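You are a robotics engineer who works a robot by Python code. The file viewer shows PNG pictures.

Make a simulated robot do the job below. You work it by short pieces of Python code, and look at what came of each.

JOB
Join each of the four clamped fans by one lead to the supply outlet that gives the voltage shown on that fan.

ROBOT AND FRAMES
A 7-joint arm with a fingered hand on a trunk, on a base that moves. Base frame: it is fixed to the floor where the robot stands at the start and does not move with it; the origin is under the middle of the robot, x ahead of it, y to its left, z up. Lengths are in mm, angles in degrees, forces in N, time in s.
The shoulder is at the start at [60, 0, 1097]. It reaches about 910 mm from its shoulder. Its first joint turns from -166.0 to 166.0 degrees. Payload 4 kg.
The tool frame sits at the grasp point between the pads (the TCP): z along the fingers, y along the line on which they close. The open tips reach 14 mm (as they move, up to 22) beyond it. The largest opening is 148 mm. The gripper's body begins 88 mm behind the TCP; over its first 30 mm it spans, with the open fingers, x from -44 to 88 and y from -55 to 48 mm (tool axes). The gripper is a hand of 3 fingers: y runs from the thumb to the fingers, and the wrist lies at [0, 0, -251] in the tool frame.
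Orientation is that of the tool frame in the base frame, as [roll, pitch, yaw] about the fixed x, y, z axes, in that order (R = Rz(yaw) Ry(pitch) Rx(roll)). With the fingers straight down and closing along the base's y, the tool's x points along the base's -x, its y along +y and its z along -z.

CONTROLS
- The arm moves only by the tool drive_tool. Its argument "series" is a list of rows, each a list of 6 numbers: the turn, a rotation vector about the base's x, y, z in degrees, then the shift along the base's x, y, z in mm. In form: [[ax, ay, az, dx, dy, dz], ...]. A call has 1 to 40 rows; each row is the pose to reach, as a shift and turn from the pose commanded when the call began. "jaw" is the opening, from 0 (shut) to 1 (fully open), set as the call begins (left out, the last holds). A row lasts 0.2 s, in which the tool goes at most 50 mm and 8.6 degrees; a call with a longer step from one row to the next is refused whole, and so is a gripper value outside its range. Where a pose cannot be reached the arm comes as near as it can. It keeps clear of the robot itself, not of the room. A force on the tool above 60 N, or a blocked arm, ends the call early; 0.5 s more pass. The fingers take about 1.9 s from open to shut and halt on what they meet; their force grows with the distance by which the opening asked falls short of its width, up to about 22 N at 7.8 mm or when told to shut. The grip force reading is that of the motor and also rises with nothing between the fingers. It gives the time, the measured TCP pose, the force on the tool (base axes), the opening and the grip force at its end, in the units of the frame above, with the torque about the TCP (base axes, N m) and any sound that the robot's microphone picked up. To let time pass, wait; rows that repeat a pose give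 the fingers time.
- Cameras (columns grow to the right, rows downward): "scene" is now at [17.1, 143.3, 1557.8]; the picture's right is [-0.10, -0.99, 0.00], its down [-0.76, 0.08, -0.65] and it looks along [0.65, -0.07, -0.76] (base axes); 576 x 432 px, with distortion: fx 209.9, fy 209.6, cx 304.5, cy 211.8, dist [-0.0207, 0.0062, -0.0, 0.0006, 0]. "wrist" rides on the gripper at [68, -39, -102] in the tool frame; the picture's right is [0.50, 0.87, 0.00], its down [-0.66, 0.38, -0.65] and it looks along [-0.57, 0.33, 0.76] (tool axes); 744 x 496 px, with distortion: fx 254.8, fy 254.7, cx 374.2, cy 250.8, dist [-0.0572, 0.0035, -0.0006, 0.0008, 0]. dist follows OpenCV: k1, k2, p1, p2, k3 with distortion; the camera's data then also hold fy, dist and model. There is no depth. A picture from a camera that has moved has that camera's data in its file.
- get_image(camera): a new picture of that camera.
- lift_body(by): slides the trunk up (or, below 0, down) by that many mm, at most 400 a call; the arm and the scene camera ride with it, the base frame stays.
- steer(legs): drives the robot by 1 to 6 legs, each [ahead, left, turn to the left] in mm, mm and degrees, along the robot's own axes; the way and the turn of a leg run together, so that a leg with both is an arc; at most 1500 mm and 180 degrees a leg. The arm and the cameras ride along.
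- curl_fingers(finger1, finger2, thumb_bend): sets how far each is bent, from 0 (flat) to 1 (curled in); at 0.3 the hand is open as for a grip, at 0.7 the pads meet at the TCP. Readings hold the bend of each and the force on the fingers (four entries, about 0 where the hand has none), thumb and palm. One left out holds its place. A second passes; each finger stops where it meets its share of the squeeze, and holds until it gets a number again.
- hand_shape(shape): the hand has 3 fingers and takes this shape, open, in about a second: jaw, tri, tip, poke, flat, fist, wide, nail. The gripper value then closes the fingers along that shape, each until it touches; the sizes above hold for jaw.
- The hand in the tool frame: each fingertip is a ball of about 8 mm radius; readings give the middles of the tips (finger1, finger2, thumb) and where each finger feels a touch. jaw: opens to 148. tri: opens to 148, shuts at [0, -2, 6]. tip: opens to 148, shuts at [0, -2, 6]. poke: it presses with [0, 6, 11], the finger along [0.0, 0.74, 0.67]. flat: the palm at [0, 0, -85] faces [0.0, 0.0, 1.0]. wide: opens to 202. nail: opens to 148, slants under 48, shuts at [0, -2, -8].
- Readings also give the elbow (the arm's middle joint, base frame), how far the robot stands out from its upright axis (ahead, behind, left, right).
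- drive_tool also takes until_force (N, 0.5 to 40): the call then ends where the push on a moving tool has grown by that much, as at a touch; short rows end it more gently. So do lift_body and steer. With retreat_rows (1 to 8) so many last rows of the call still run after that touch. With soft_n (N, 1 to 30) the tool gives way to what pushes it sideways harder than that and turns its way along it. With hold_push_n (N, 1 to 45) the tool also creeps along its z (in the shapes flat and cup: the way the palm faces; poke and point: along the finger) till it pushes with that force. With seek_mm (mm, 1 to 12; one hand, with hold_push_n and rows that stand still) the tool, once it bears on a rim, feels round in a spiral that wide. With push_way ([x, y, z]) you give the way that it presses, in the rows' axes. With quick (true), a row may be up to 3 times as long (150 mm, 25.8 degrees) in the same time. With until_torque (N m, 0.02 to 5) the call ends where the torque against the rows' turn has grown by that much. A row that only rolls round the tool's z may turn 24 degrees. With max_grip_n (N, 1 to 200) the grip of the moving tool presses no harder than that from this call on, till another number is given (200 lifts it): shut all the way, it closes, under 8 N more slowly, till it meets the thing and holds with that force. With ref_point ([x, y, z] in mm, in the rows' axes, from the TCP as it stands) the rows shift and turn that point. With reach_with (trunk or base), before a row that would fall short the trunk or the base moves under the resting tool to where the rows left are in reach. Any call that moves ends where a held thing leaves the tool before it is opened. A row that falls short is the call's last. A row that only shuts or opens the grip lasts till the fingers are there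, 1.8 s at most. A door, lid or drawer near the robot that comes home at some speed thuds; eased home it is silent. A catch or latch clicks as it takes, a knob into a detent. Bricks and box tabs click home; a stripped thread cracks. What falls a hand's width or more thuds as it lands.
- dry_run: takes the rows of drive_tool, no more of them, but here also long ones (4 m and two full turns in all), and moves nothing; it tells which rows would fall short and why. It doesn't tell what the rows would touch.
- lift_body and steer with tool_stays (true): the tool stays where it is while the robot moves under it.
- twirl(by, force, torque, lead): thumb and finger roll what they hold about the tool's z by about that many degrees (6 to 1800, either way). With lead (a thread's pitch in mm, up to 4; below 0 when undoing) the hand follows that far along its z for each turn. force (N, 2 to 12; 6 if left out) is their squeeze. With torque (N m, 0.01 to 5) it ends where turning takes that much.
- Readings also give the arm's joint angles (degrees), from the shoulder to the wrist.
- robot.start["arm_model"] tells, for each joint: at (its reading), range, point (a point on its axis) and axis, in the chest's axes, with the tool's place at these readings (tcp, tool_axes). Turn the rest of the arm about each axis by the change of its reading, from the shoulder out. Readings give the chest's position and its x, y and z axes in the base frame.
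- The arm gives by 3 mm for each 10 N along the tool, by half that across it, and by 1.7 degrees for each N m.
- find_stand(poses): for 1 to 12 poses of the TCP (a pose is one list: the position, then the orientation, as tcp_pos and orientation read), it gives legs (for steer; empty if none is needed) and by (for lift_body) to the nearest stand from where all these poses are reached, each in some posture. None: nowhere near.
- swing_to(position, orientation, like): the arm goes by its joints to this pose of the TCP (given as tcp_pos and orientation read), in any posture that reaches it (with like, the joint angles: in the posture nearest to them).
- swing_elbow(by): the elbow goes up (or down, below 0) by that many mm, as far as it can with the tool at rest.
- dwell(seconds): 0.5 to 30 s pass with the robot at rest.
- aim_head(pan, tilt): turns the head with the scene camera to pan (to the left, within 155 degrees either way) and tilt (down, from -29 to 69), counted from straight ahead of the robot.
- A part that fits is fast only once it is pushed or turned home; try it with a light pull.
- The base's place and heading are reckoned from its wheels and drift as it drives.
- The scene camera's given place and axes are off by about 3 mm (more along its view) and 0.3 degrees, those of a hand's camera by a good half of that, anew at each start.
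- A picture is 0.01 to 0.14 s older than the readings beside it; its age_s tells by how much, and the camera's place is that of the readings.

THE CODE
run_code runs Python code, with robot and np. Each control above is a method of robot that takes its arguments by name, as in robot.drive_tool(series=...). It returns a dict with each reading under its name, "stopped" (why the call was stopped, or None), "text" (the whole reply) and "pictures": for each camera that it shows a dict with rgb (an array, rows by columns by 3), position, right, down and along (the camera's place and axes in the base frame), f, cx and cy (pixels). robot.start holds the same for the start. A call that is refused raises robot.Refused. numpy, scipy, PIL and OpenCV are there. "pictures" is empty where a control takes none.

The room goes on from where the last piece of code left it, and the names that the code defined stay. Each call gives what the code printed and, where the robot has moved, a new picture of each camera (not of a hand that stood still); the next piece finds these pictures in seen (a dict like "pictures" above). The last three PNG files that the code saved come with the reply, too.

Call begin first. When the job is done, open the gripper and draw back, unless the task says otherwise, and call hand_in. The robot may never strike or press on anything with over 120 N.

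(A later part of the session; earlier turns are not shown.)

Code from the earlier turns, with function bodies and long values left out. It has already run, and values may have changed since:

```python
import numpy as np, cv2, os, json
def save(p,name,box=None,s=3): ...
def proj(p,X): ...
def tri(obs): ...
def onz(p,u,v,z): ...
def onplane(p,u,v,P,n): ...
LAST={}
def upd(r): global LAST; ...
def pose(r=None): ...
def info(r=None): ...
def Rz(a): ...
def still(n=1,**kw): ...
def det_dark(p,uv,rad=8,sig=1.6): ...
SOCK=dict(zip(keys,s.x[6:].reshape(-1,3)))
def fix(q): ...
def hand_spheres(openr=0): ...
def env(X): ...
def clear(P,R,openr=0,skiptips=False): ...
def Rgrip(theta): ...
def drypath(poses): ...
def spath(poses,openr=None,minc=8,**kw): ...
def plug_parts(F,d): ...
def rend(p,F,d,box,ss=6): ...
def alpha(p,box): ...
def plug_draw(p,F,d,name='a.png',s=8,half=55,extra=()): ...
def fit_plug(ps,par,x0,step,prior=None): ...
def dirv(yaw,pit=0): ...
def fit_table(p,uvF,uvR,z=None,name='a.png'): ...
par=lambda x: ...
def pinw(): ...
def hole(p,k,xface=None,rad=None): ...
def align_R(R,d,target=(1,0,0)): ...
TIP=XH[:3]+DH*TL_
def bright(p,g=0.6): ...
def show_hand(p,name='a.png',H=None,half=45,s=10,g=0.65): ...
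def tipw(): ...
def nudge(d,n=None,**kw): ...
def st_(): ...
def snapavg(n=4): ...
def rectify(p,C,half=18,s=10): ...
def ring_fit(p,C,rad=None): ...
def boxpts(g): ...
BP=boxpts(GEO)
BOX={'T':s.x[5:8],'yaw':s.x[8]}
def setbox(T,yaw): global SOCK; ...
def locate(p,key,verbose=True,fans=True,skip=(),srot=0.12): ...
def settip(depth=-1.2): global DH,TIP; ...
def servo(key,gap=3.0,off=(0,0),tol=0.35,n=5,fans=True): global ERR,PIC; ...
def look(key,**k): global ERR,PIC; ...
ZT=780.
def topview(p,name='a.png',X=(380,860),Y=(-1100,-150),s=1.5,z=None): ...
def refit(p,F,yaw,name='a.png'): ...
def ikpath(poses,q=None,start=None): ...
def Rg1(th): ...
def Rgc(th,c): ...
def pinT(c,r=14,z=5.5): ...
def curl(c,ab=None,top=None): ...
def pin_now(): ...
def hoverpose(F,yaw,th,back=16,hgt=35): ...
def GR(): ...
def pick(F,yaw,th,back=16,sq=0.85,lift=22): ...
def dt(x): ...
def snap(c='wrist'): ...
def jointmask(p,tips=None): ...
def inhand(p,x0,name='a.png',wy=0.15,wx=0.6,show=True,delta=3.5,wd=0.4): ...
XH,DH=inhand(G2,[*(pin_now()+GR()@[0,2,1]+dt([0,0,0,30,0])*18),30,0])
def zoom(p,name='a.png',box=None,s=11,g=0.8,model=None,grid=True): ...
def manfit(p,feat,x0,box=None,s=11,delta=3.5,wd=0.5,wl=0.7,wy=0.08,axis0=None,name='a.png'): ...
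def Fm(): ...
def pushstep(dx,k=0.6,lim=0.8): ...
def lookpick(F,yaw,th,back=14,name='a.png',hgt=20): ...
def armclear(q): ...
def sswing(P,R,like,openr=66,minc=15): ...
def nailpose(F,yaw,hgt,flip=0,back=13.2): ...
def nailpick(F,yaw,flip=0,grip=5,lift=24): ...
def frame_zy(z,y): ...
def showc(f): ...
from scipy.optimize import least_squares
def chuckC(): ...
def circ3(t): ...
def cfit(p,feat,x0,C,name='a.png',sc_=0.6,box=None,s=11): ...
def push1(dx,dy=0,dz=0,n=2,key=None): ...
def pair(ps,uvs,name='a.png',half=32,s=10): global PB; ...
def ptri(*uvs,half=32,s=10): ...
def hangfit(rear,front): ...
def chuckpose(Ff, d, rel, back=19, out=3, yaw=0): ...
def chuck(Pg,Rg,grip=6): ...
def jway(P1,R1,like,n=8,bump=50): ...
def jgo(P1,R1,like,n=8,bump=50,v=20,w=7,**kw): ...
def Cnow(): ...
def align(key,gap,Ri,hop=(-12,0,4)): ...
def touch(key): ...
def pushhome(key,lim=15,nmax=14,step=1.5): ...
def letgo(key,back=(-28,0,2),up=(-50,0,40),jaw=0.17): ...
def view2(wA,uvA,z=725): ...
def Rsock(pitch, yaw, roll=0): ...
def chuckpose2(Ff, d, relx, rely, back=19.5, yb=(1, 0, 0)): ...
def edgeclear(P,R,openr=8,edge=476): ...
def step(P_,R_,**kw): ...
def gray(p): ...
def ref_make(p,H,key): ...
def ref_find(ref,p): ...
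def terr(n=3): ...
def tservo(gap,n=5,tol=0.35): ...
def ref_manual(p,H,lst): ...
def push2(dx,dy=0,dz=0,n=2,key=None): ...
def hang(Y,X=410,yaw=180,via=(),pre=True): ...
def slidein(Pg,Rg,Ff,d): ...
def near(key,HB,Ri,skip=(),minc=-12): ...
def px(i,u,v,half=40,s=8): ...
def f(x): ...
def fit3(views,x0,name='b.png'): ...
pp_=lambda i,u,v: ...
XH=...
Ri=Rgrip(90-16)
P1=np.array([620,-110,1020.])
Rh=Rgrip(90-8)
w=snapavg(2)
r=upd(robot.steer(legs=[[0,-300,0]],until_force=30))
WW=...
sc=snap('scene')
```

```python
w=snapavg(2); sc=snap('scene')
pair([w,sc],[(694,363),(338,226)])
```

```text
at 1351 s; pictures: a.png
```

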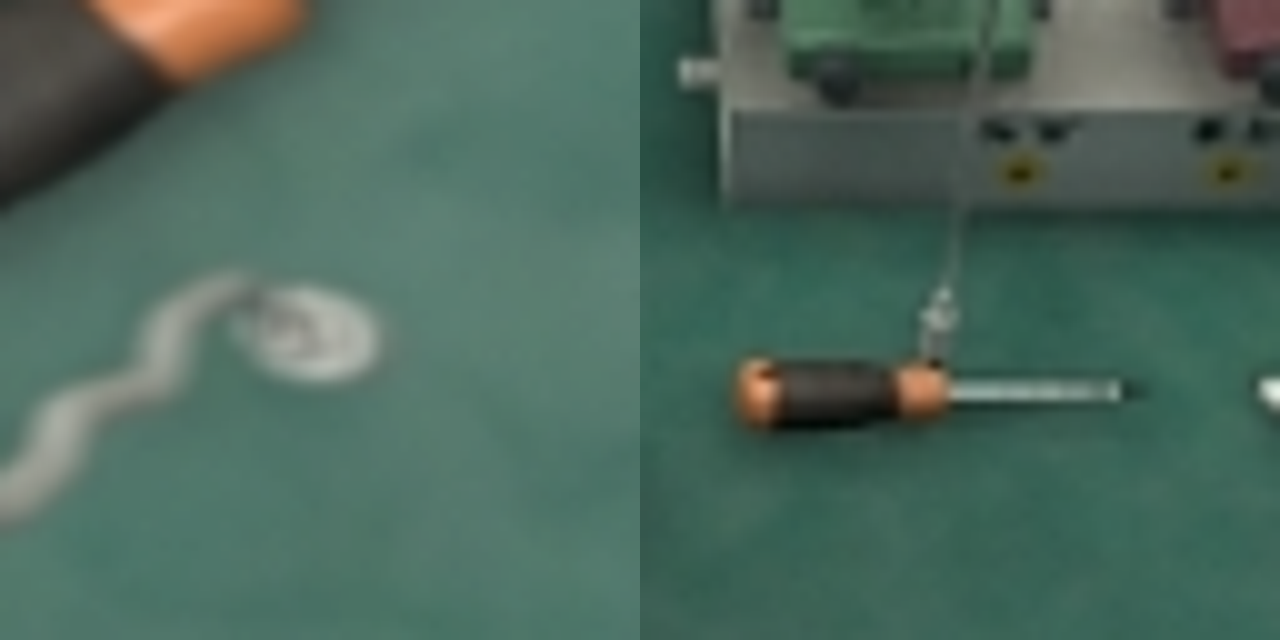

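```python
Xr,e=ptri((318,335),(939,315)); P,R=pose(); print(Xr,e,Xr-P)
zt=P[2]-(Xr[2]-34)+ZT; dx=P[0]-Xr[0]; print('touch z',zt,dx)
WW=[(np.array([550+dx,-110,zt+35]),Rh),(np.array([550+dx,-130,zt+4]),Rh),(np.array([550+dx,-260,zt-25]),Rh),(np.array([555+dx,-340,zt-110]),Rh),(np.array([570+dx,-420,zt-200]),Rh)]
print(drypath(WW)); ikpath(WW)
```

```text
[ 613.26 -302.85  925.79] [3.21 3.21] [ -38.45   -4.54 -512.61]
touch z 1326.6059107161796 38.45242083889593
every row is in reach
[ 588.45 -110.   1361.61] [ 96.   3. 136. 109.  80. -41. 107.] 0.0 elbow [  97. -318. 1455.]
[ 588.45 -130.   1330.61] [ 97.   5. 134. 116.  72. -40. 115.] 0.0 elbow [  96. -326. 1455.]
[ 588.45 -260.   1301.61] [102.  21. 126. 129.  51. -37. 121.] 0.0 elbow [  79. -425. 1440.]
[ 593.45 -340.   1216.61] [ 89.  37. 103. 138.  26. -45. 126.] 0.0 elbow [ 110. -516. 1392.]
[ 608.45 -420.   1126.61] [ 86.  55.  83. 137.   3. -46. 123.] 0.0 elbow [ 128. -596. 1307.]
at 1354 s; pictures: scene, wrist
```

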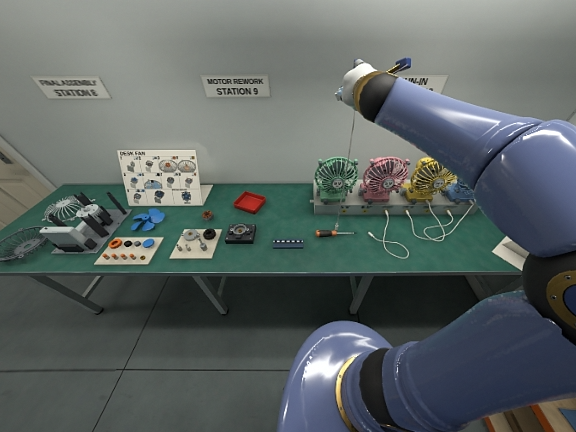

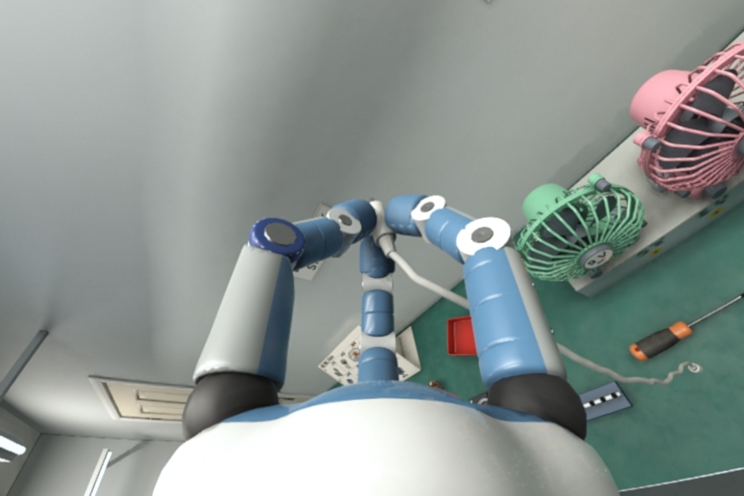

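```python
r=upd(robot.swing_elbow(by=-45)); print(LAST['joint angles'])
spath(WW[:1],v=10,w=3,quiet=True); upd(robot.dwell(seconds=1.5)); print(LAST['joint angles'])
spath(WW[1:],v=9,w=3,quiet=True); info(); print(Cnow())
sc=snap('scene'); save(sc,'b.png',box=(250,150,430,290),s=6)
```

```text
[77.9, 32.4, 114.6, 98.2, 80.8, -39.6, 70.4]
clear {}
[60.7, 10.3, 106.8, 109.1, 76.7, -49.0, 103.8]
clear {}
t 1375.1 stop None P [ 606.54 -419.51 1126.7 ] x [ 0.01 -1.    0.  ] y [-0.14 -0.   -0.99] z [ 0.99  0.01 -0.14]
  F [-0.05  0.89  0.5 ] T [ 0.01 -0.    0.  ] w 8.6 gf 5.1 ff [5.0, 5.1, 0.1, 0.0, 3.0, 0.0] tips [[10.9, 5.1, 6.2], [-10.7, 6.5, 4.9], [0.2, -10.1, 5.0]]
  q [87.0, 63.9, 87.6, 137.6, 8.2, -46.8, 110.5] elbow [ 122.81 -626.08 1265.1 ] base [   9.69 -319.85] 0.3 chest z 1118.5 [('touch', [[5.4, 3.9, 4.8], [-5.3, 3.9, 5.5], [0.5, -3.7, 7.3]])]
[-0.18  1.53  5.37]
at 1375 s; pictures: scene, wrist, b.png
```

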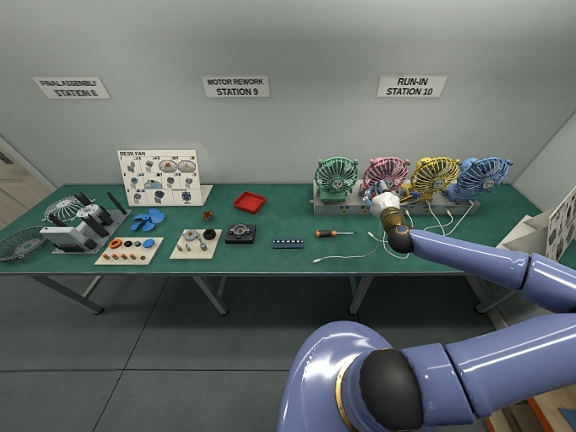

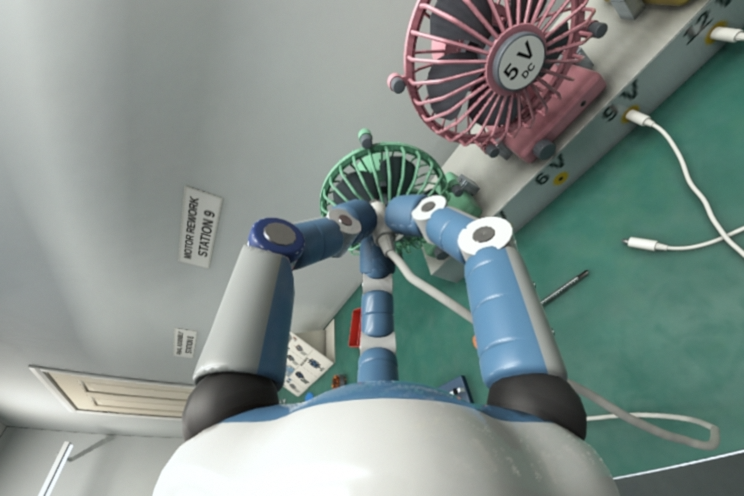

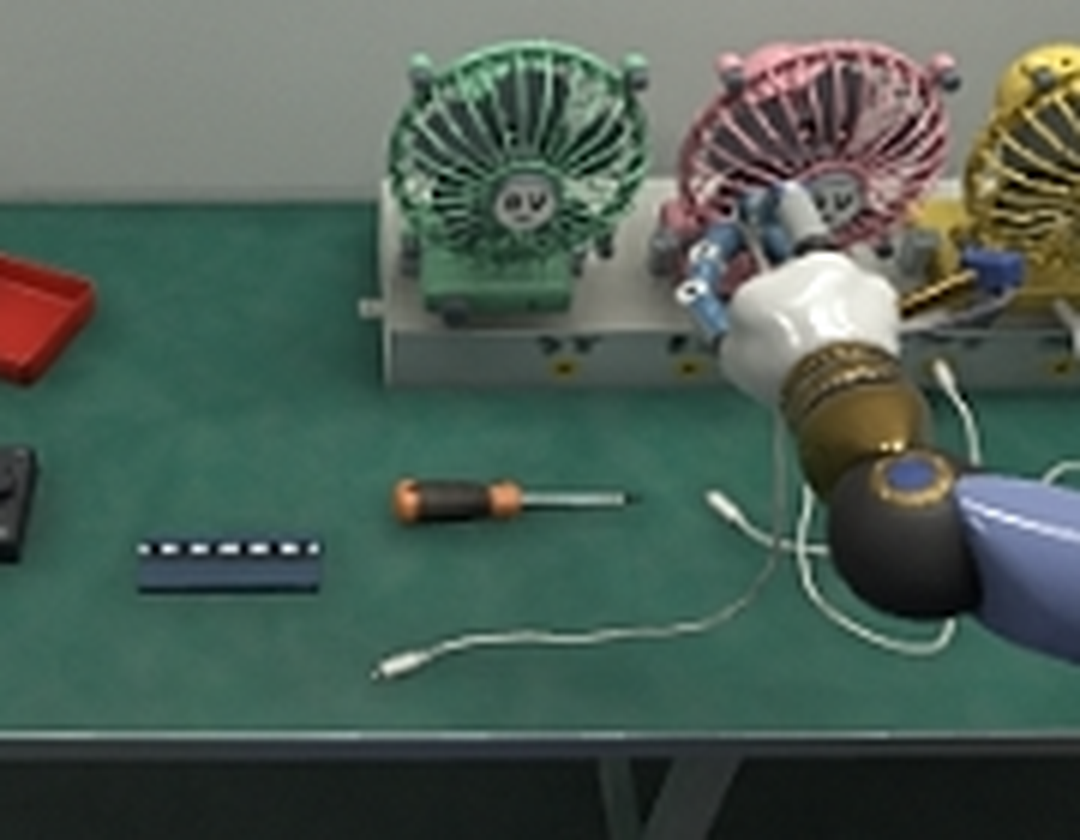

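```python
Ri=Rgrip(90-17)
spath([(np.array([655,-400,1020.]),Ri),(np.array([680,-380,930.]),Ri)],v=9,w=3,quiet=True); upd(robot.dwell(seconds=0.5))
wS1=snapavg(3); print(locate(wS1,'5',skip=('9','12')))
spath([(np.array([700,-377,880.]),Ri)],v=8,w=3,quiet=True); upd(robot.dwell(seconds=0.5)); info(); print(Cnow())
wS2=snapavg(3); print(locate(wS2,'5',skip=('9','12')))
save(wS1,'a.png',s=2); save(wS2,'b.png',s=2)
sc=snap('scene'); save(sc,'c.png',box=(250,150,430,290),s=6)
```

```text
clear {}
Traceback (most recent call last):
  File "code242", line 3, in <module>
    wS1=snapavg(3); print(locate(wS1,'5',skip=('9','12')))
                          ~~~~~~^^^^^^^^^^^^^^^^^^^^^^^^^
  File "code55", line 35, in locate
    s=least_squares(f,np.zeros(6),loss='soft_l1',f_scale=1.5)
  File "code55", line 34, in f
    return np.r_[np.concatenate([(proj(p,X0+x[:3]+Rr@(SOCK[k]-X0))-d)/sg for k,d,sg in obs]),x[:3]/2.0,x[3:]/srot]
                 ~~~~~~~~~~~~~~^^^^^^^^^^^^^^^^^^^^^^^^^^^^^^^^^^^^^^^^^^^^^^^^^^^^^^^^^^^^^
ValueError: need at least one array to concatenate
at 1383 s; pictures: scene, wrist
```

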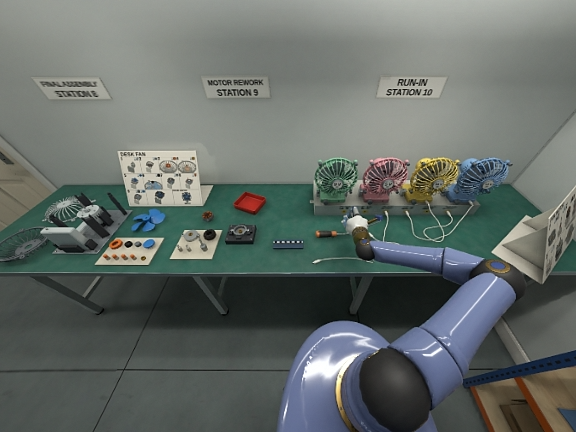

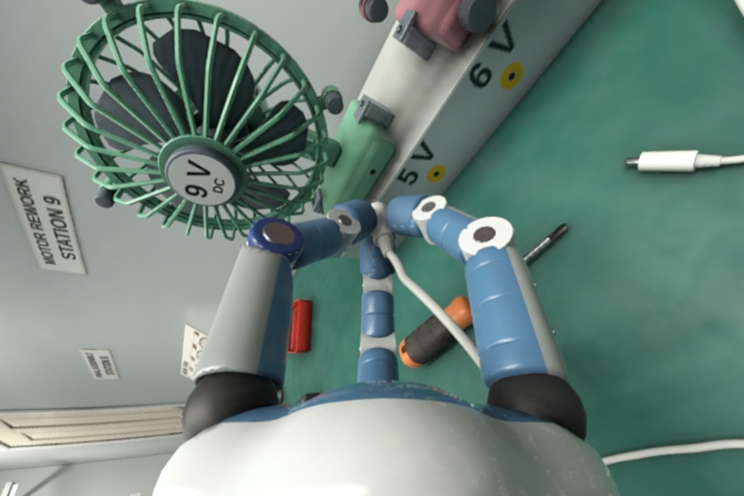

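```python
wS1=snapavg(3)
print(BOX,{k:proj(wS1,SOCK[k]).round(1) for k in ('5','6','G')})
def rereg(obs,syaw=0.3):
    T0=np.array(BOX['T'],float); y0=BOX['yaw']
    def f(x):
        o=[]
        for p,k,uv,sg in obs:
            X=T0+x[:3]+Rz(y0+x[3])@BP[k]; o+=list((np.ravel(proj(p,X))-np.array(uv))/sg)
        return np.r_[o,x[2]/1.0,x[3]/syaw,x[0]/15,x[1]/15]
    r=least_squares(f,np.zeros(4)); print('shift',r.x.round(2),'res',r.fun.round(1)); return T0+r.x[:3],y0+r.x[3]
obs=[(wS1,k,det_dark(wS1,np.array(uv,float),4,2.0),0.4) for k,uv in (('5',(436,174)),('6',(512,75.5)),('G',(373,171)))]
print([o[2] for o in obs])
T,yw=rereg(obs); setbox(T,yw); print(SOCK)
print(locate(wS1,'5',skip=('9','12')))
```

```text
{'T': array([ 816.95, -372.28,  809.49]), 'yaw': np.float64(-0.23221665277642076)} {'5': array([431.2, 179.2]), '6': array([504.,  84.]), 'G': array([368.7, 177.6])}
[array([435.92, 173.61]), array([511.39,  75.79]), array([372.46, 171.57])]
shift [-0.69 -8.24 -0.02 -0.17] res [ 0.1  0.  -0.3 -0.3  0.2  0.4 -0.  -0.6 -0.  -0.5]
{'5': array([ 816.25, -380.52,  809.47]), '6': array([ 815.49, -490.62,  809.47]), '9': array([ 814.72, -600.72,  809.47]), '12': array([ 813.96, -710.81,  809.47]), '18': array([ 813.2 , -820.91,  809.47]), '24': array([ 812.43, -931.01,  809.47]), 'G': array([ 831.49, -347.96,  870.89]), 'P': array([ 829.92, -573.26,  870.89]), 'Y': array([ 828.36, -798.56,  870.89]), 'B': array([  826.8 , -1023.86,   870.89])}
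 seen ['5', '6', 'G'] H [ 816.45 -380.47  809.62] sd [0.36 0.09 0.31] res [ 0.42  0.08 -0.2  -0.07 -0.32  0.03]
[ 816.45 -380.47  809.62]
at 1383 s; pictures: none, as the robot has not moved
```

```python
spath([(np.array([660,-390,880.]),Ri)],v=8,w=3,quiet=True); upd(robot.dwell(seconds=0.5)); info(); print(Cnow())
wS2=snapavg(3); print(locate(wS2,'5',skip=('9','12')))
Xt=onz(wS1,567,226,790); print(Xt,proj(wS2,Xt))
save(wS1,'a.png',s=2); save(wS2,'b.png',s=2)
```

```text
clear {}
t 1385.7 stop None P [ 660.42 -390.3   878.5 ] x [-0. -1.  0.] y [-0.3   0.   -0.96] z [ 0.96 -0.   -0.3 ]
  F [ 0.2  -1.06  0.4 ] T [-0.06 -0.01  0.01] w 8.9 gf 4.9 ff [4.8, 4.5, 0.0, 0.0, 2.7, 0.1] tips [[11.6, 5.9, 4.8], [-11.8, 6.3, 5.4], [0.2, -10.1, 5.0]]
  q [65.6, 90.0, 59.6, 119.9, -13.2, -54.6, 110.2] elbow [ 240.09 -616.96 1103.7 ] base [   9.69 -319.85] 0.3 chest z 1122.7 [('touch', [[5.5, 5.0, 5.0], [-5.5, 4.9, 5.5], [-0.5, -4.1, 5.7]])]
[-0.17  2.22  5.07]
 seen ['5', '6', 'G'] H [ 817.06 -379.62  808.96] sd [0.38 0.09 0.23] res [ 0.06 -0.21  0.16  0.13 -0.53  0.08]
[ 817.06 -379.62  808.96]
[ 683.7  -428.25  790.  ] [501.79 198.52]
at 1386 s; pictures: scene, wrist, a.png, b.png
```

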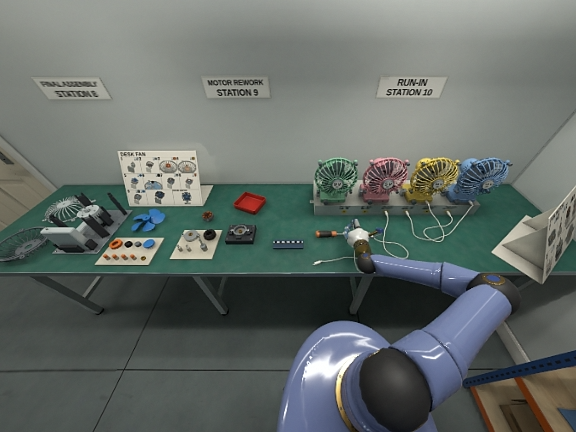

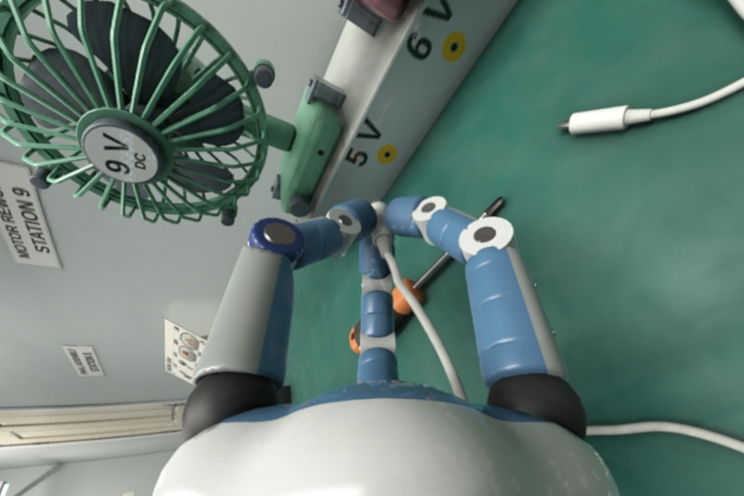

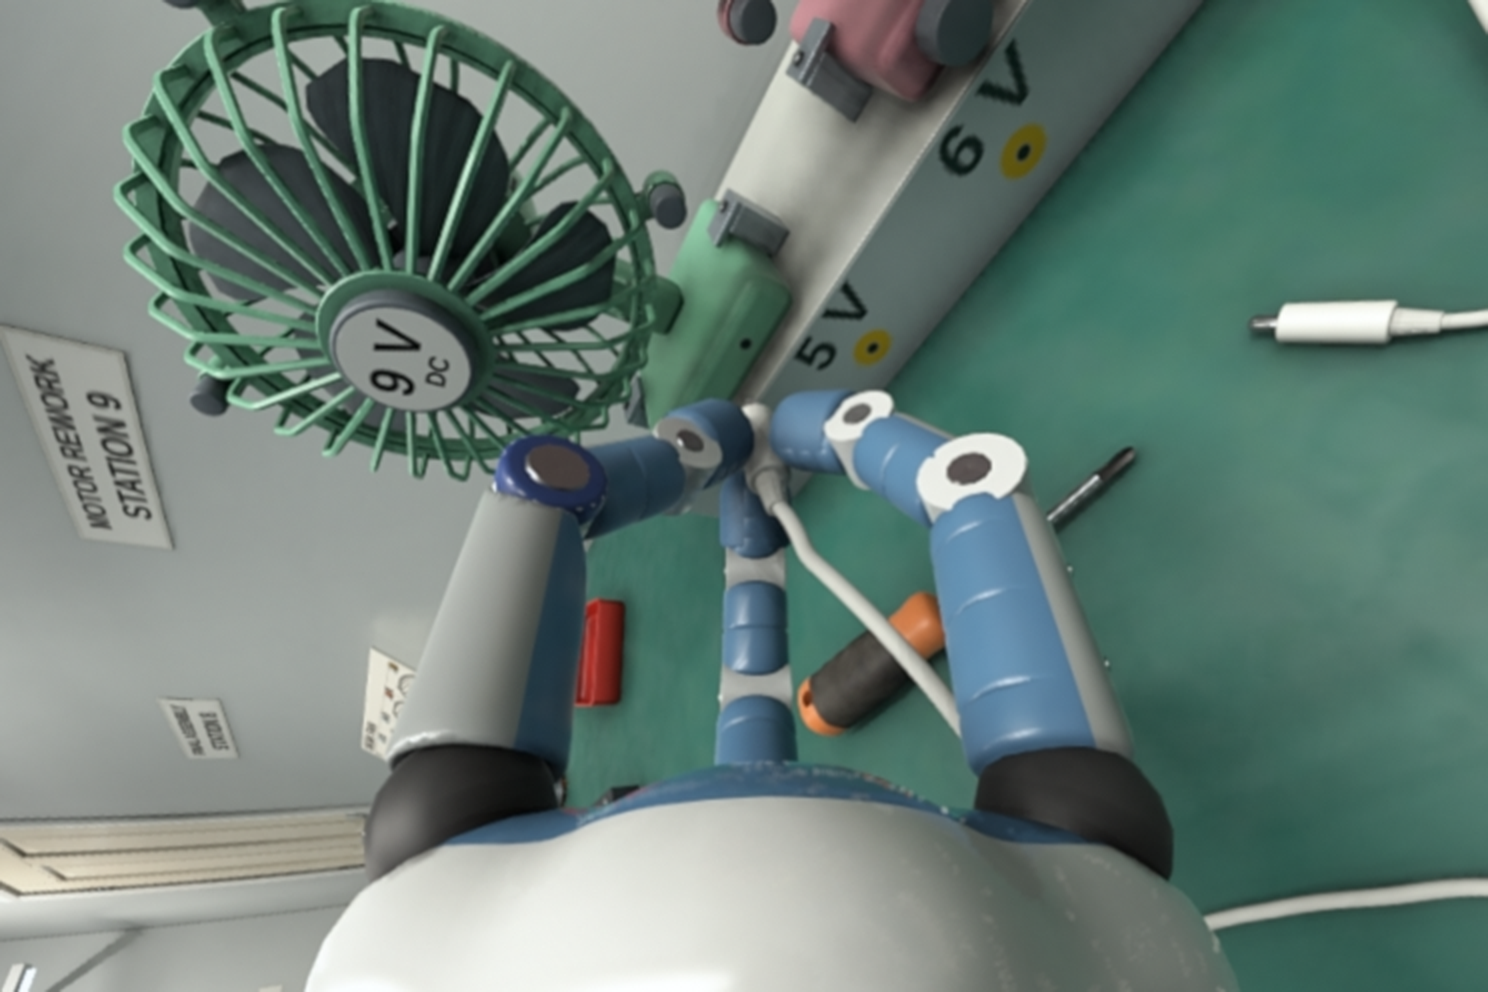

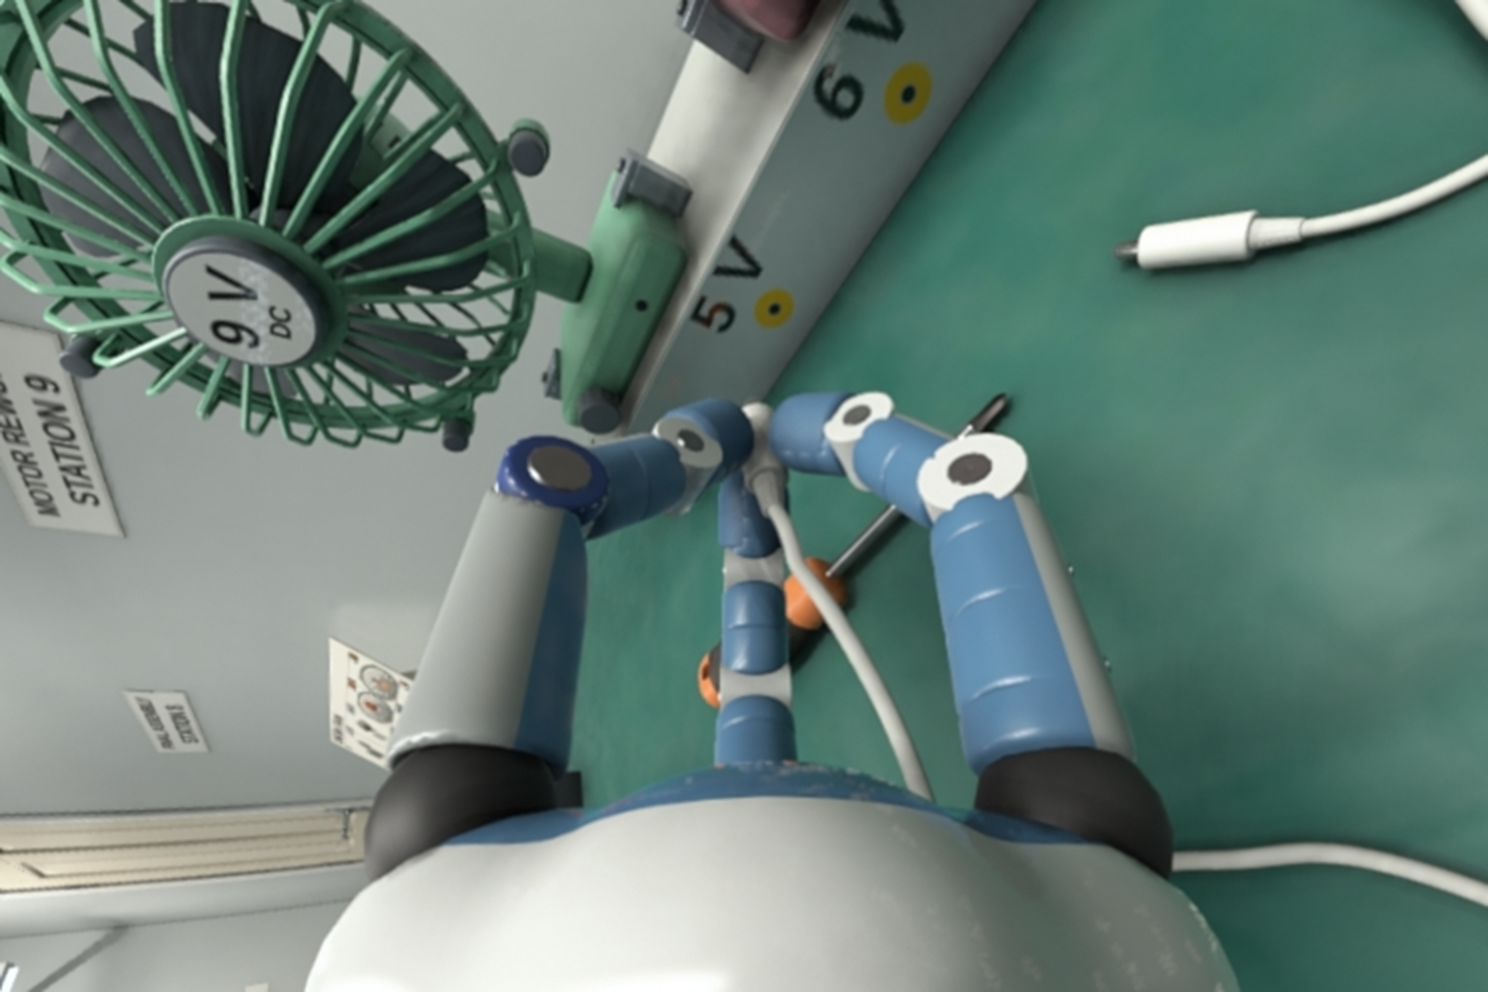

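```python
Xt,e=tri([(wS1,567,225.2),(wS2,502.5,198)]); print(Xt,e)
Xj=onplane(wS2,414.5,286,np.array([679,0,0.]),np.array([1.,0,0])); print(Xj)
SD=dict(tip=Xt,j=np.array([679,-332,793.]),h0=np.array([678,-320,794.]),h1=np.array([672,-240,794.]))
_env0=env
def segd(X,a,b):
    t=np.clip(((X-a)@(b-a))/((b-a)@(b-a)),0,1); return np.linalg.norm(X-(a+t[:,None]*(b-a)),axis=1)
def env(X):
    o=_env0(X); o['driver']=np.minimum(segd(X,SD['tip'],SD['j'])-3,segd(X,SD['h0'],SD['h1'])-14.5); return o
for pt in (13,15,17,19):
    Rr_=Rgrip(90-pt)
    print(pt,[ (g,clear(SOCK['5']+np.array([-g,0,0])-Rr_@TIP,Rr_).get('driver')) for g in (-9,0,10,25,40)])
print(np.array(hand_spheres(0)).round(1).tolist())
```

```text
[ 685.14 -428.43  787.81] [0.02 0.02]
[ 679.   -330.83  796.34]
13 [(-9, 1.5), (0, 2.1), (10, 2.6), (25, 3.0), (40, -1.1)]
15 [(-9, 6.5), (0, 6.9), (10, 7.0), (25, 6.1), (40, 1.5)]
17 [(-9, 11.4), (0, 11.6), (10, 11.4), (25, 8.1), (40, 3.4)]
19 [(-9, 16.4), (0, 16.0), (10, 15.2), (25, 10.4), (40, 5.2)]
[[33.8, 19.5, -84.0, 11.0], [35.8, 20.7, -69.8, 10.7], [37.8, 21.8, -55.6, 10.3], [39.8, 23.0, -41.0, 10.0], [35.8, 20.7, -31.8, 9.3], [31.8, 18.4, -22.5, 8.7], [27.7, 16.0, -13.0, 8.0], [23.1, 13.4, -6.9, 8.0], [18.6, 10.7, -0.8, 8.0], [13.9, 8.0, 5.5, 8.0], [26.0, 15.0, -100.0, 22.0], [26.0, 15.0, -120.0, 22.0], [-33.8, 19.5, -84.0, 11.0], [-35.8, 20.7, -69.8, 10.7], [-37.8, 21.8, -55.6, 10.3], [-39.8, 23.0, -41.0, 10.0], [-35.8, 20.7, -31.8, 9.3], [-31.8, 18.4, -22.5, 8.7], [-27.7, 16.0, -13.0, 8.0], [-23.1, 13.4, -6.9, 8.0], [-18.6, 10.7, -0.8, 8.0], [-13.9, 8.0, 5.5, 8.0], [-26.0, 15.0, -100.0, 22.0], [-26.0, 15.0, -120.0, 22.0], [-0.0, -39.0, -84.0, 11.0], [-0.0, -41.3, -69.8, 10.7], [-0.0, -43.6, -55.6, 10.3], [-0.0, -46.0, -41.0, 10.0], [-0.0, -41.4, -31.8, 9.3], [-0.0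, -36.8, -22.5, 8.7], [-0.0, -32.0, -13.0, 8.0], [-0.0, -26.7, -6.9, 8.0], [-0.0, -21.4, -0.8, 8.0], [-0.0, -16.0, 5.5, 8.0], [-0.0, -30.0, -100.0, 22.0], [-0.0, -30.0, -120.0, 22.0], [0.0, 0.0, -115.0, 42.0], [0.0, 0.0, -135.0, 42.0], [0.0, 0.0, -160.0, 40.0], [0.0, 0.0, -190.0, 40.0], [0.0, 0.0, -220.0, 40.0], [0.0, 0.0, -251.0, 50.0], [73.0, -43.0, -111.0, 17.0], [50.0, -29.0, -120.0, 10.0]]
at 1386 s; pictures: none, as the robot has not moved
```

```python
Pi=SOCK['5']-np.array([9,0,0])-Ri@TIP; print(Pi)
spath([(Pi+np.array([-60,0,45]),Ri),(Pi+np.array([-14,0,8]),Ri)],v=8,w=3,minc=4,quiet=True)
still(5,jaw=0,max_grip_n=11); upd(robot.dwell(seconds=1.0))
info(); print(Cnow())
w=snapavg(4); H=locate(w,'5',skip=('9','12')); zoom(w,'b.png'); zoom(w,'a.png',model=XH)
```

```text
[ 777.22 -380.4   813.17]
clear {'driver': 14.0, 'bench': 21.2, 'box': 32.0, 'foot': 54.8}
t 1391.6 stop None P [ 762.71 -381.42  821.8 ] x [-0. -1.  0.] y [-0.3   0.   -0.96] z [ 0.96 -0.   -0.3 ]
  F [-0.24 -0.55  0.2 ] T [-0.01  0.   -0.02] w 9.0 gf 11.1 ff [10.2, 10.7, 0.1, 0.0, 8.0, 0.0] tips [[11.0, 5.8, 5.4], [-10.3, 5.7, 5.4], [0.2, -9.1, 5.7]]
  q [51.6, 98.9, 61.3, 92.8, -15.3, -44.1, 112.5] elbow [ 303.02 -560.42 1055.9 ] base [   9.69 -319.85] 0.3 chest z 1122.7 [('touch', [[5.3, 5.1, 4.9], [-5.8, 4.3, 5.7], [0.3, -2.4, 6.0]])]
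[0.37 2.14 5.5 ]
 seen ['5', 'G'] H [ 817.35 -380.69  809.13] sd [0.47 0.25 0.24] res [ 0.06 -0.01 -0.12  0.06]
at 1392 s; pictures: scene, wrist, b.png, a.png
```

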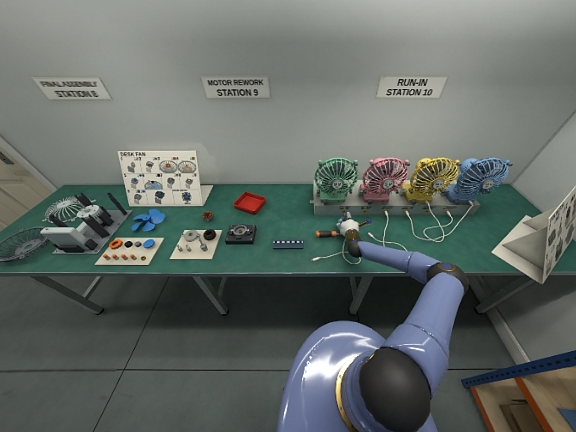

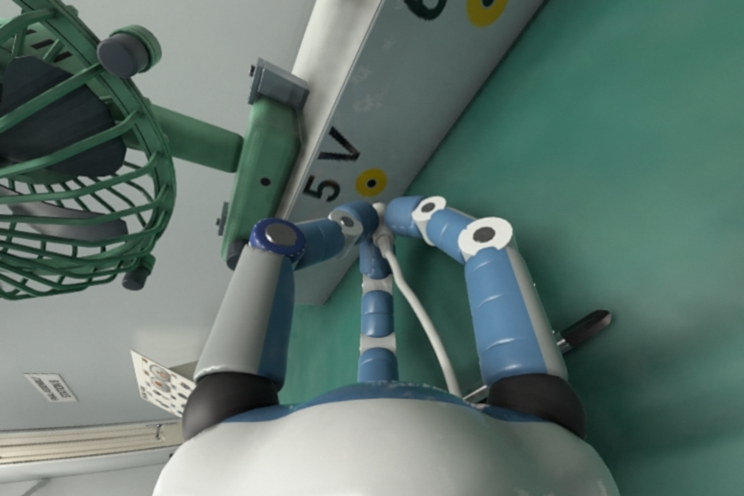

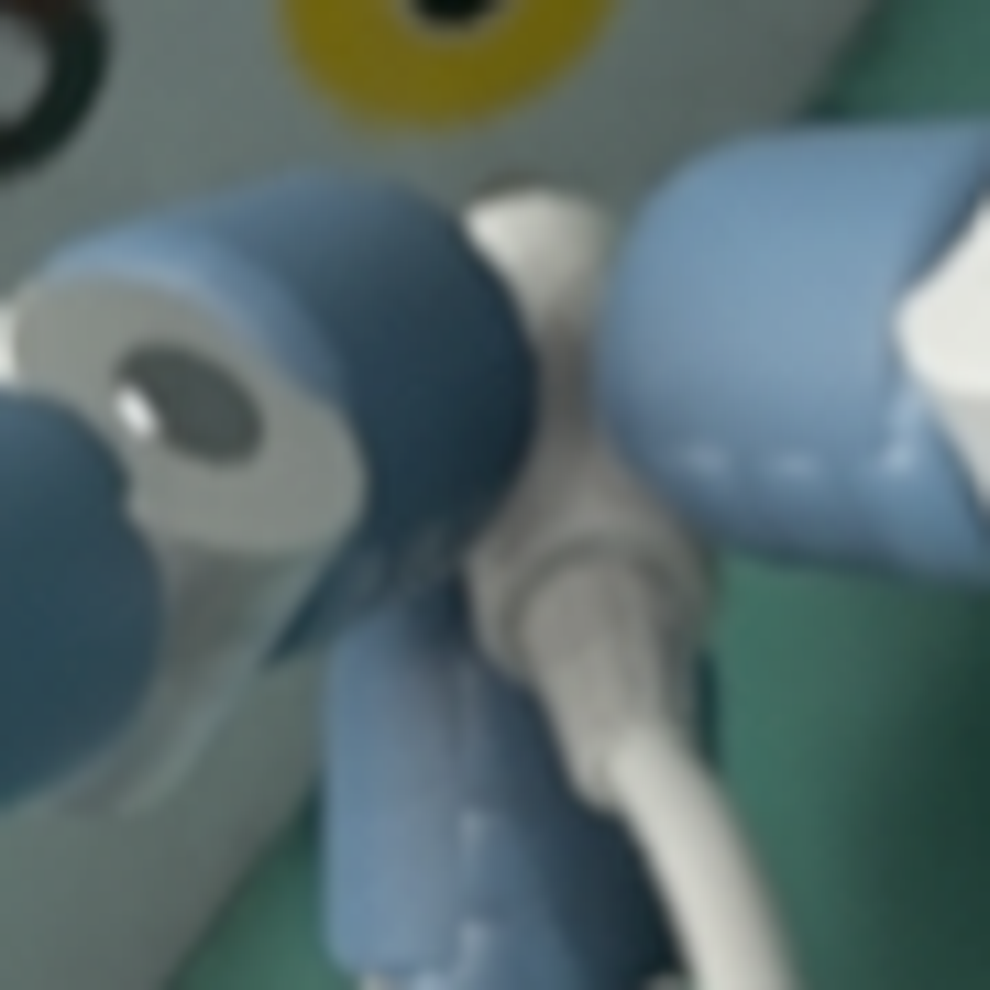

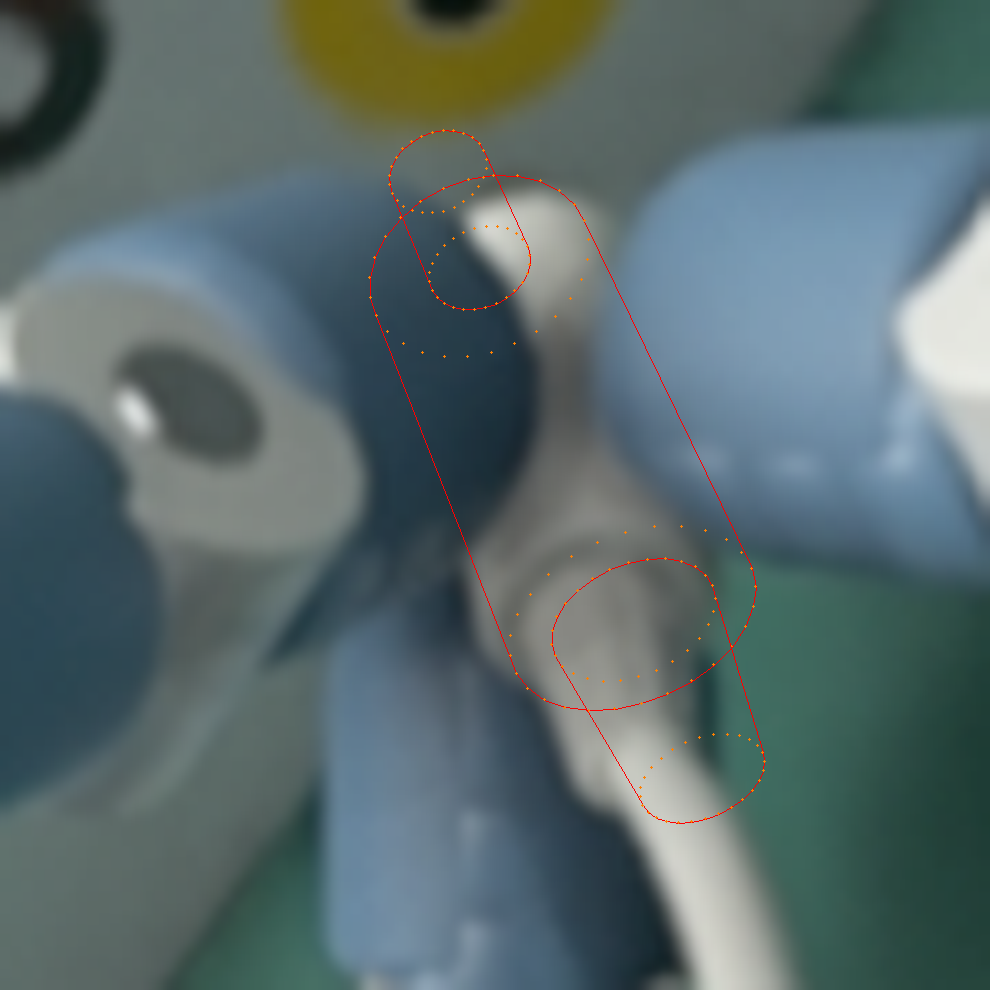

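```python
XH=cfit(w,{'front':[(470,210),(505,194),(545,190),(580,198),(605,220)],'rear':[(472,615),(492,660),(525,683),(715,600)],'relc':[(637,760)],'nose':[(490,182),(515,174),(540,180)]},[0,0,22,8,0],Cnow()); settip(0); print(TIP,DH)
for pt in (12,13,14,15):
    Rr_=Rgrip(90-pt)
    print(pt,(Rr_@DH).round(3),[ (g,clear(SOCK['5']+np.array([-g,0,0])-Rr_@TIP,Rr_).get('driver')) for g in (-9,0,10)])
```

```text
fit [-0.16  0.38 22.89  6.92 -1.37] sd [0.36 0.27 0.7  0.53 0.49] rms 0.77 axis res [-0.11  0.34] world d [ 0.98  0.02 -0.18]
[-0.37 -0.65 31.33] [-0.02 -0.12  0.99]
12 [ 1.    0.02 -0.09] [(-9, 3.8), (0, 4.6), (10, 5.2)]
13 [ 0.99  0.02 -0.11] [(-9, 6.3), (0, 7.0), (10, 7.4)]
14 [ 0.99  0.02 -0.12] [(-9, 8.8), (0, 9.4), (10, 9.6)]
15 [ 0.99  0.02 -0.14] [(-9, 11.3), (0, 11.7), (10, 11.9)]
at 1392 s; pictures: a.png
```

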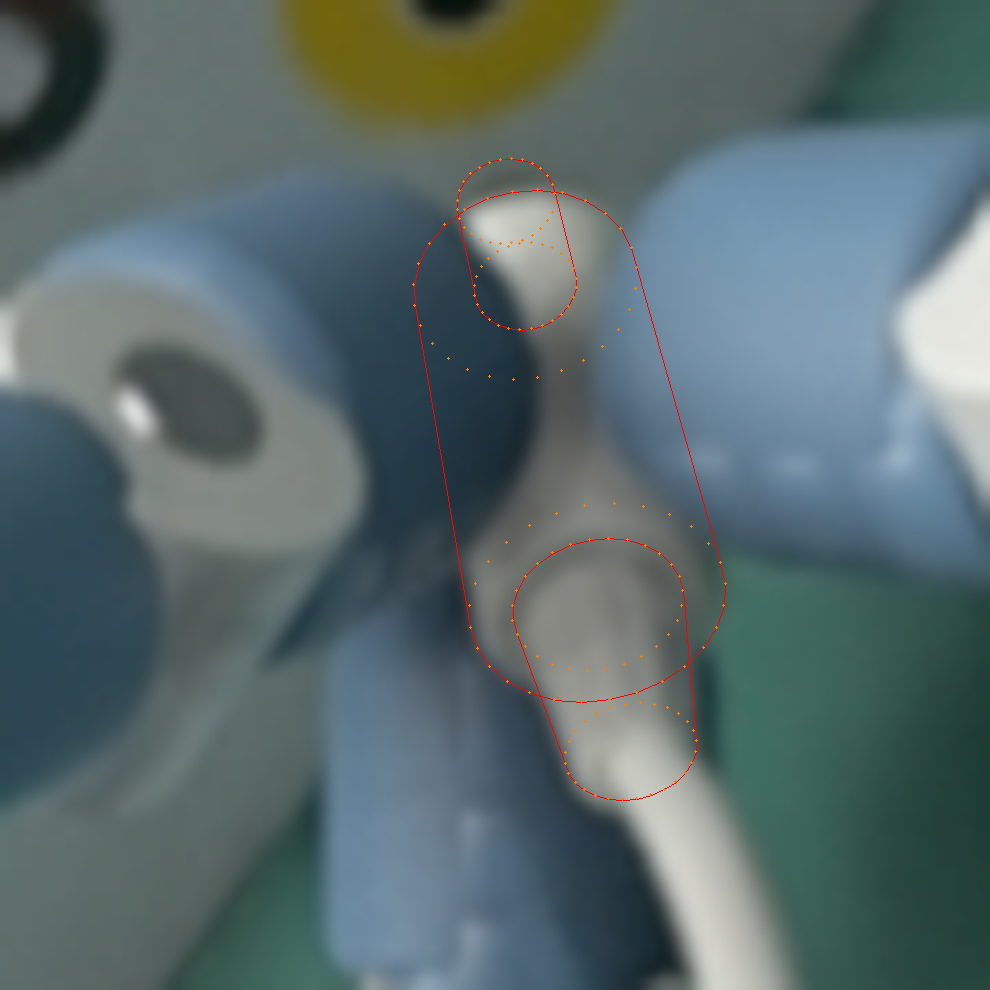

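```python
Ri=Rz(-1)@Rgrip(90-14)
Pi=SOCK['5']-np.array([8,0,0])-Ri@TIP
spath([(Pi+np.array([-6,0,3]),Ri),(Pi,Ri)],v=5,w=2,minc=4,quiet=True)
servo('5',gap=5,n=3)
w=snapavg(3); zoom(w,'b.png'); zoom(w,'a.png',model=XH); info(); print(Cnow())
```

```text
clear {'bench': 14.0, 'box': 18.3, 'foot': 44.3, 'driver': 9.2}
  tip-hole [-8.24  0.13  0.66]
  tip-hole [-5.72 -0.45 -0.64]
  tip-hole [-4.33 -0.4  -0.14]
t 1393.9 stop None P [ 782.44 -381.03  816.8 ] x [-0.01 -1.   -0.  ] y [-0.24  0.   -0.97] z [ 0.97 -0.01 -0.24]
  F [-0.64  0.27 -0.4 ] T [ 0.02 -0.04  0.01] w 10.1 gf 11.6 ff [10.2, 10.6, 0.0, 0.0, 7.3, 0.1] tips [[11.0, 5.8, 5.4], [-10.3, 5.7, 5.4], [0.0, -9.8, 4.0]]
  q [49.5, 102.9, 62.9, 86.5, -21.7, -43.1, 115.2] elbow [ 308.76 -544.93 1030.9 ] base [   9.69 -319.85] 0.3 chest z 1122.7 [('touch', [[6.2, 4.8, 4.9], [-5.7, 4.3, 4.7], [0.6, -2.9, 4.4]])]
[0.37 1.62 4.93]
at 1394 s; pictures: scene, wrist, b.png, a.png
```

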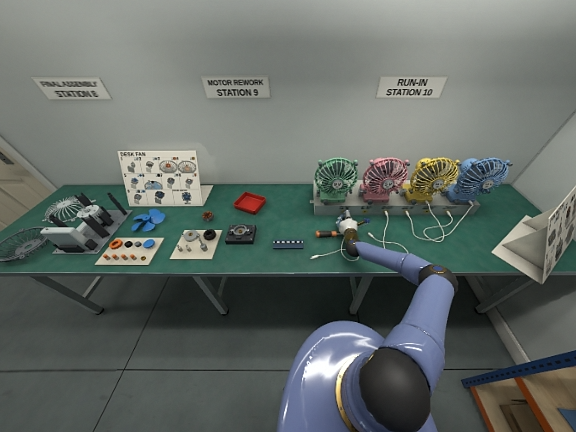

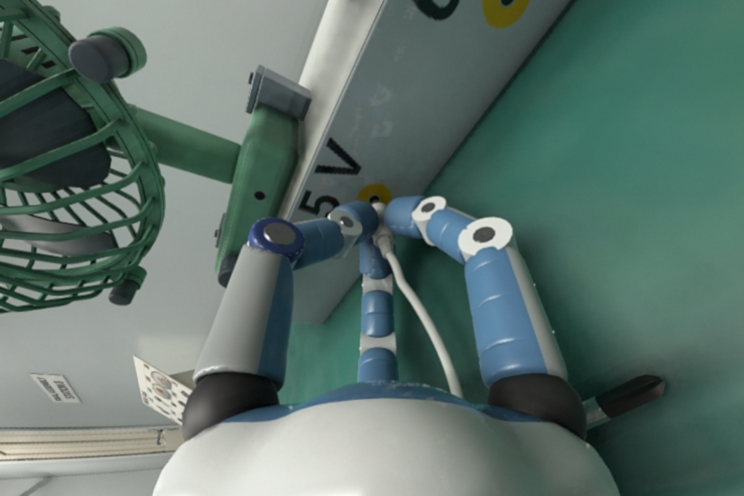

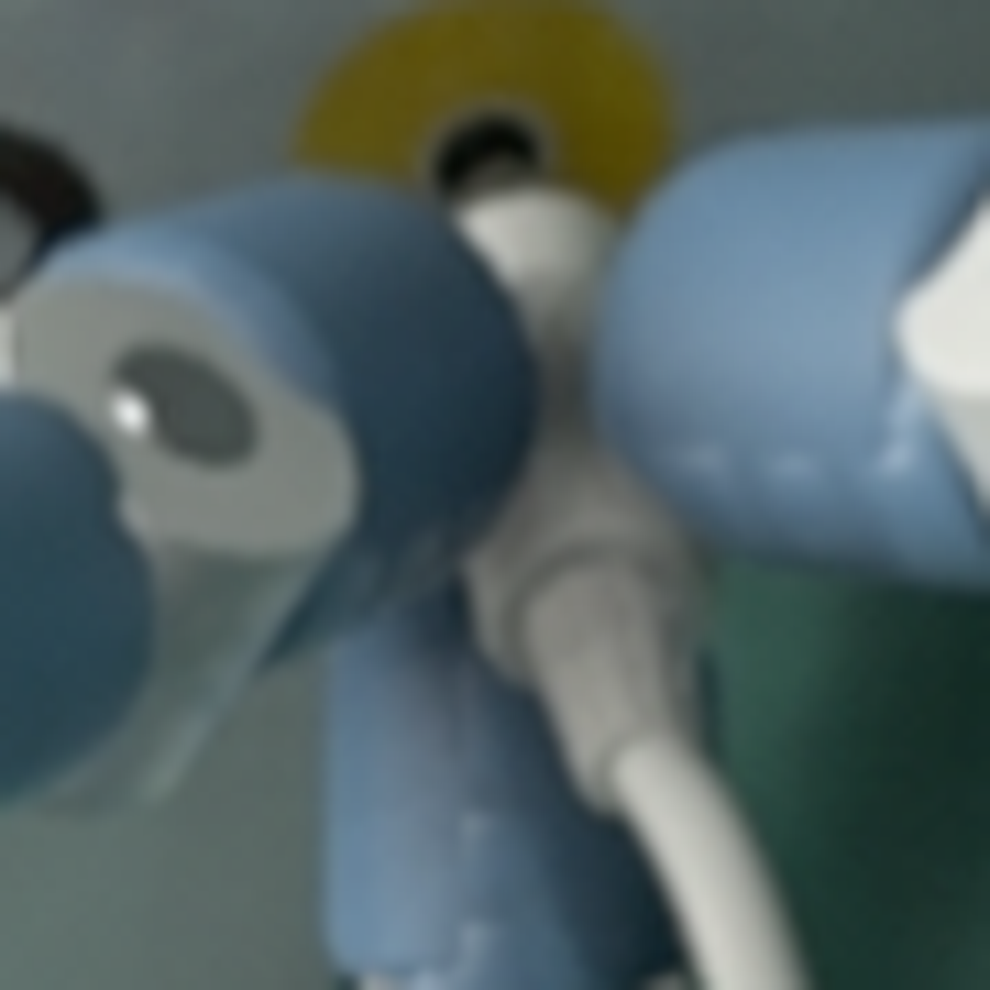

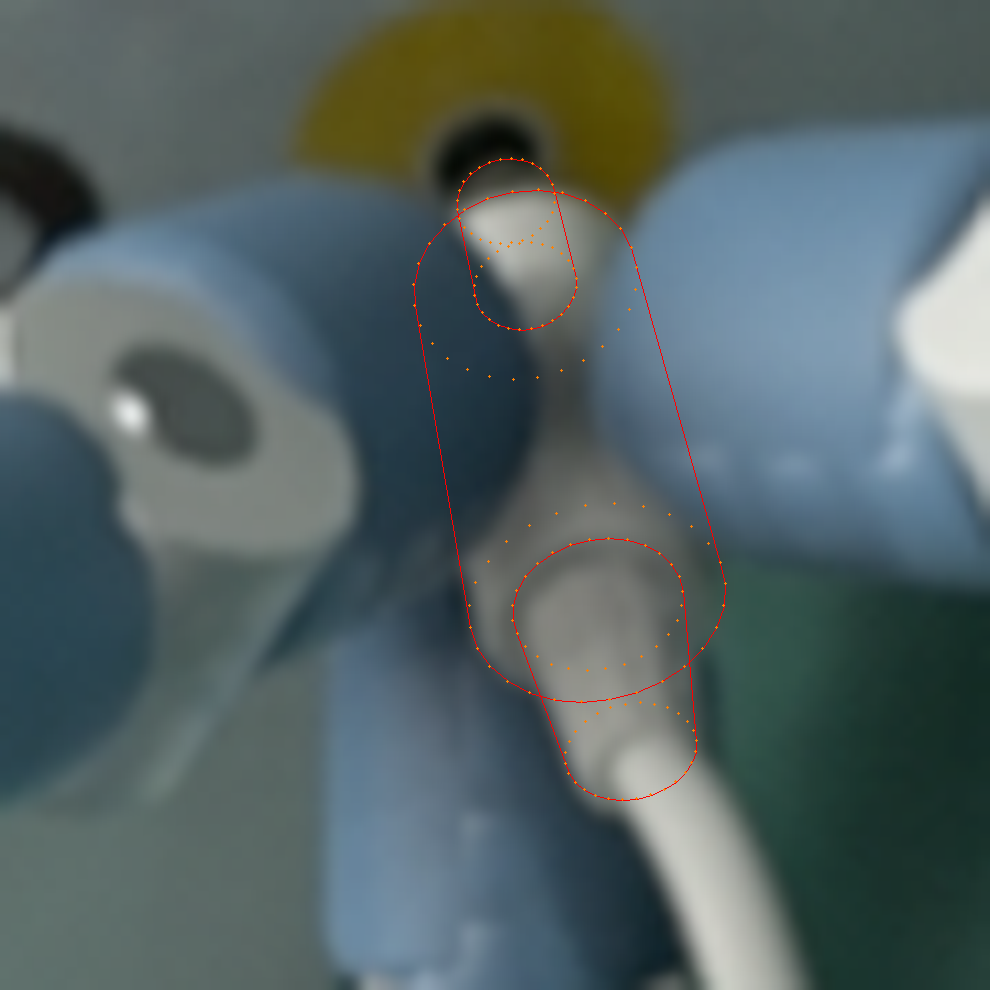

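```python
touch('5')
```

```text
tip-hole [-4.36 -0.4  -0.14]
  tip-hole [-2.49  0.65 -0.33]
  tip-hole [-1.53 -0.25  0.26]
  tip-hole [-1.51 -0.24  0.34]
t 1397.4 tip [ 817.36 -380.23  810.  ] F [-1.56 -0.86  1.  ] T [-0.02 -0.05  0.  ] ff [10.9, 10.5, 0.0, 0.0, 7.7, 0.1] pin [0.35 5.75 5.4 ] 21.3 stopped in row 8: the force on []
  tip-hole [ 0.3  -0.35  0.56]
at 1397 s; pictures: scene, wrist, b.png, c.png
```

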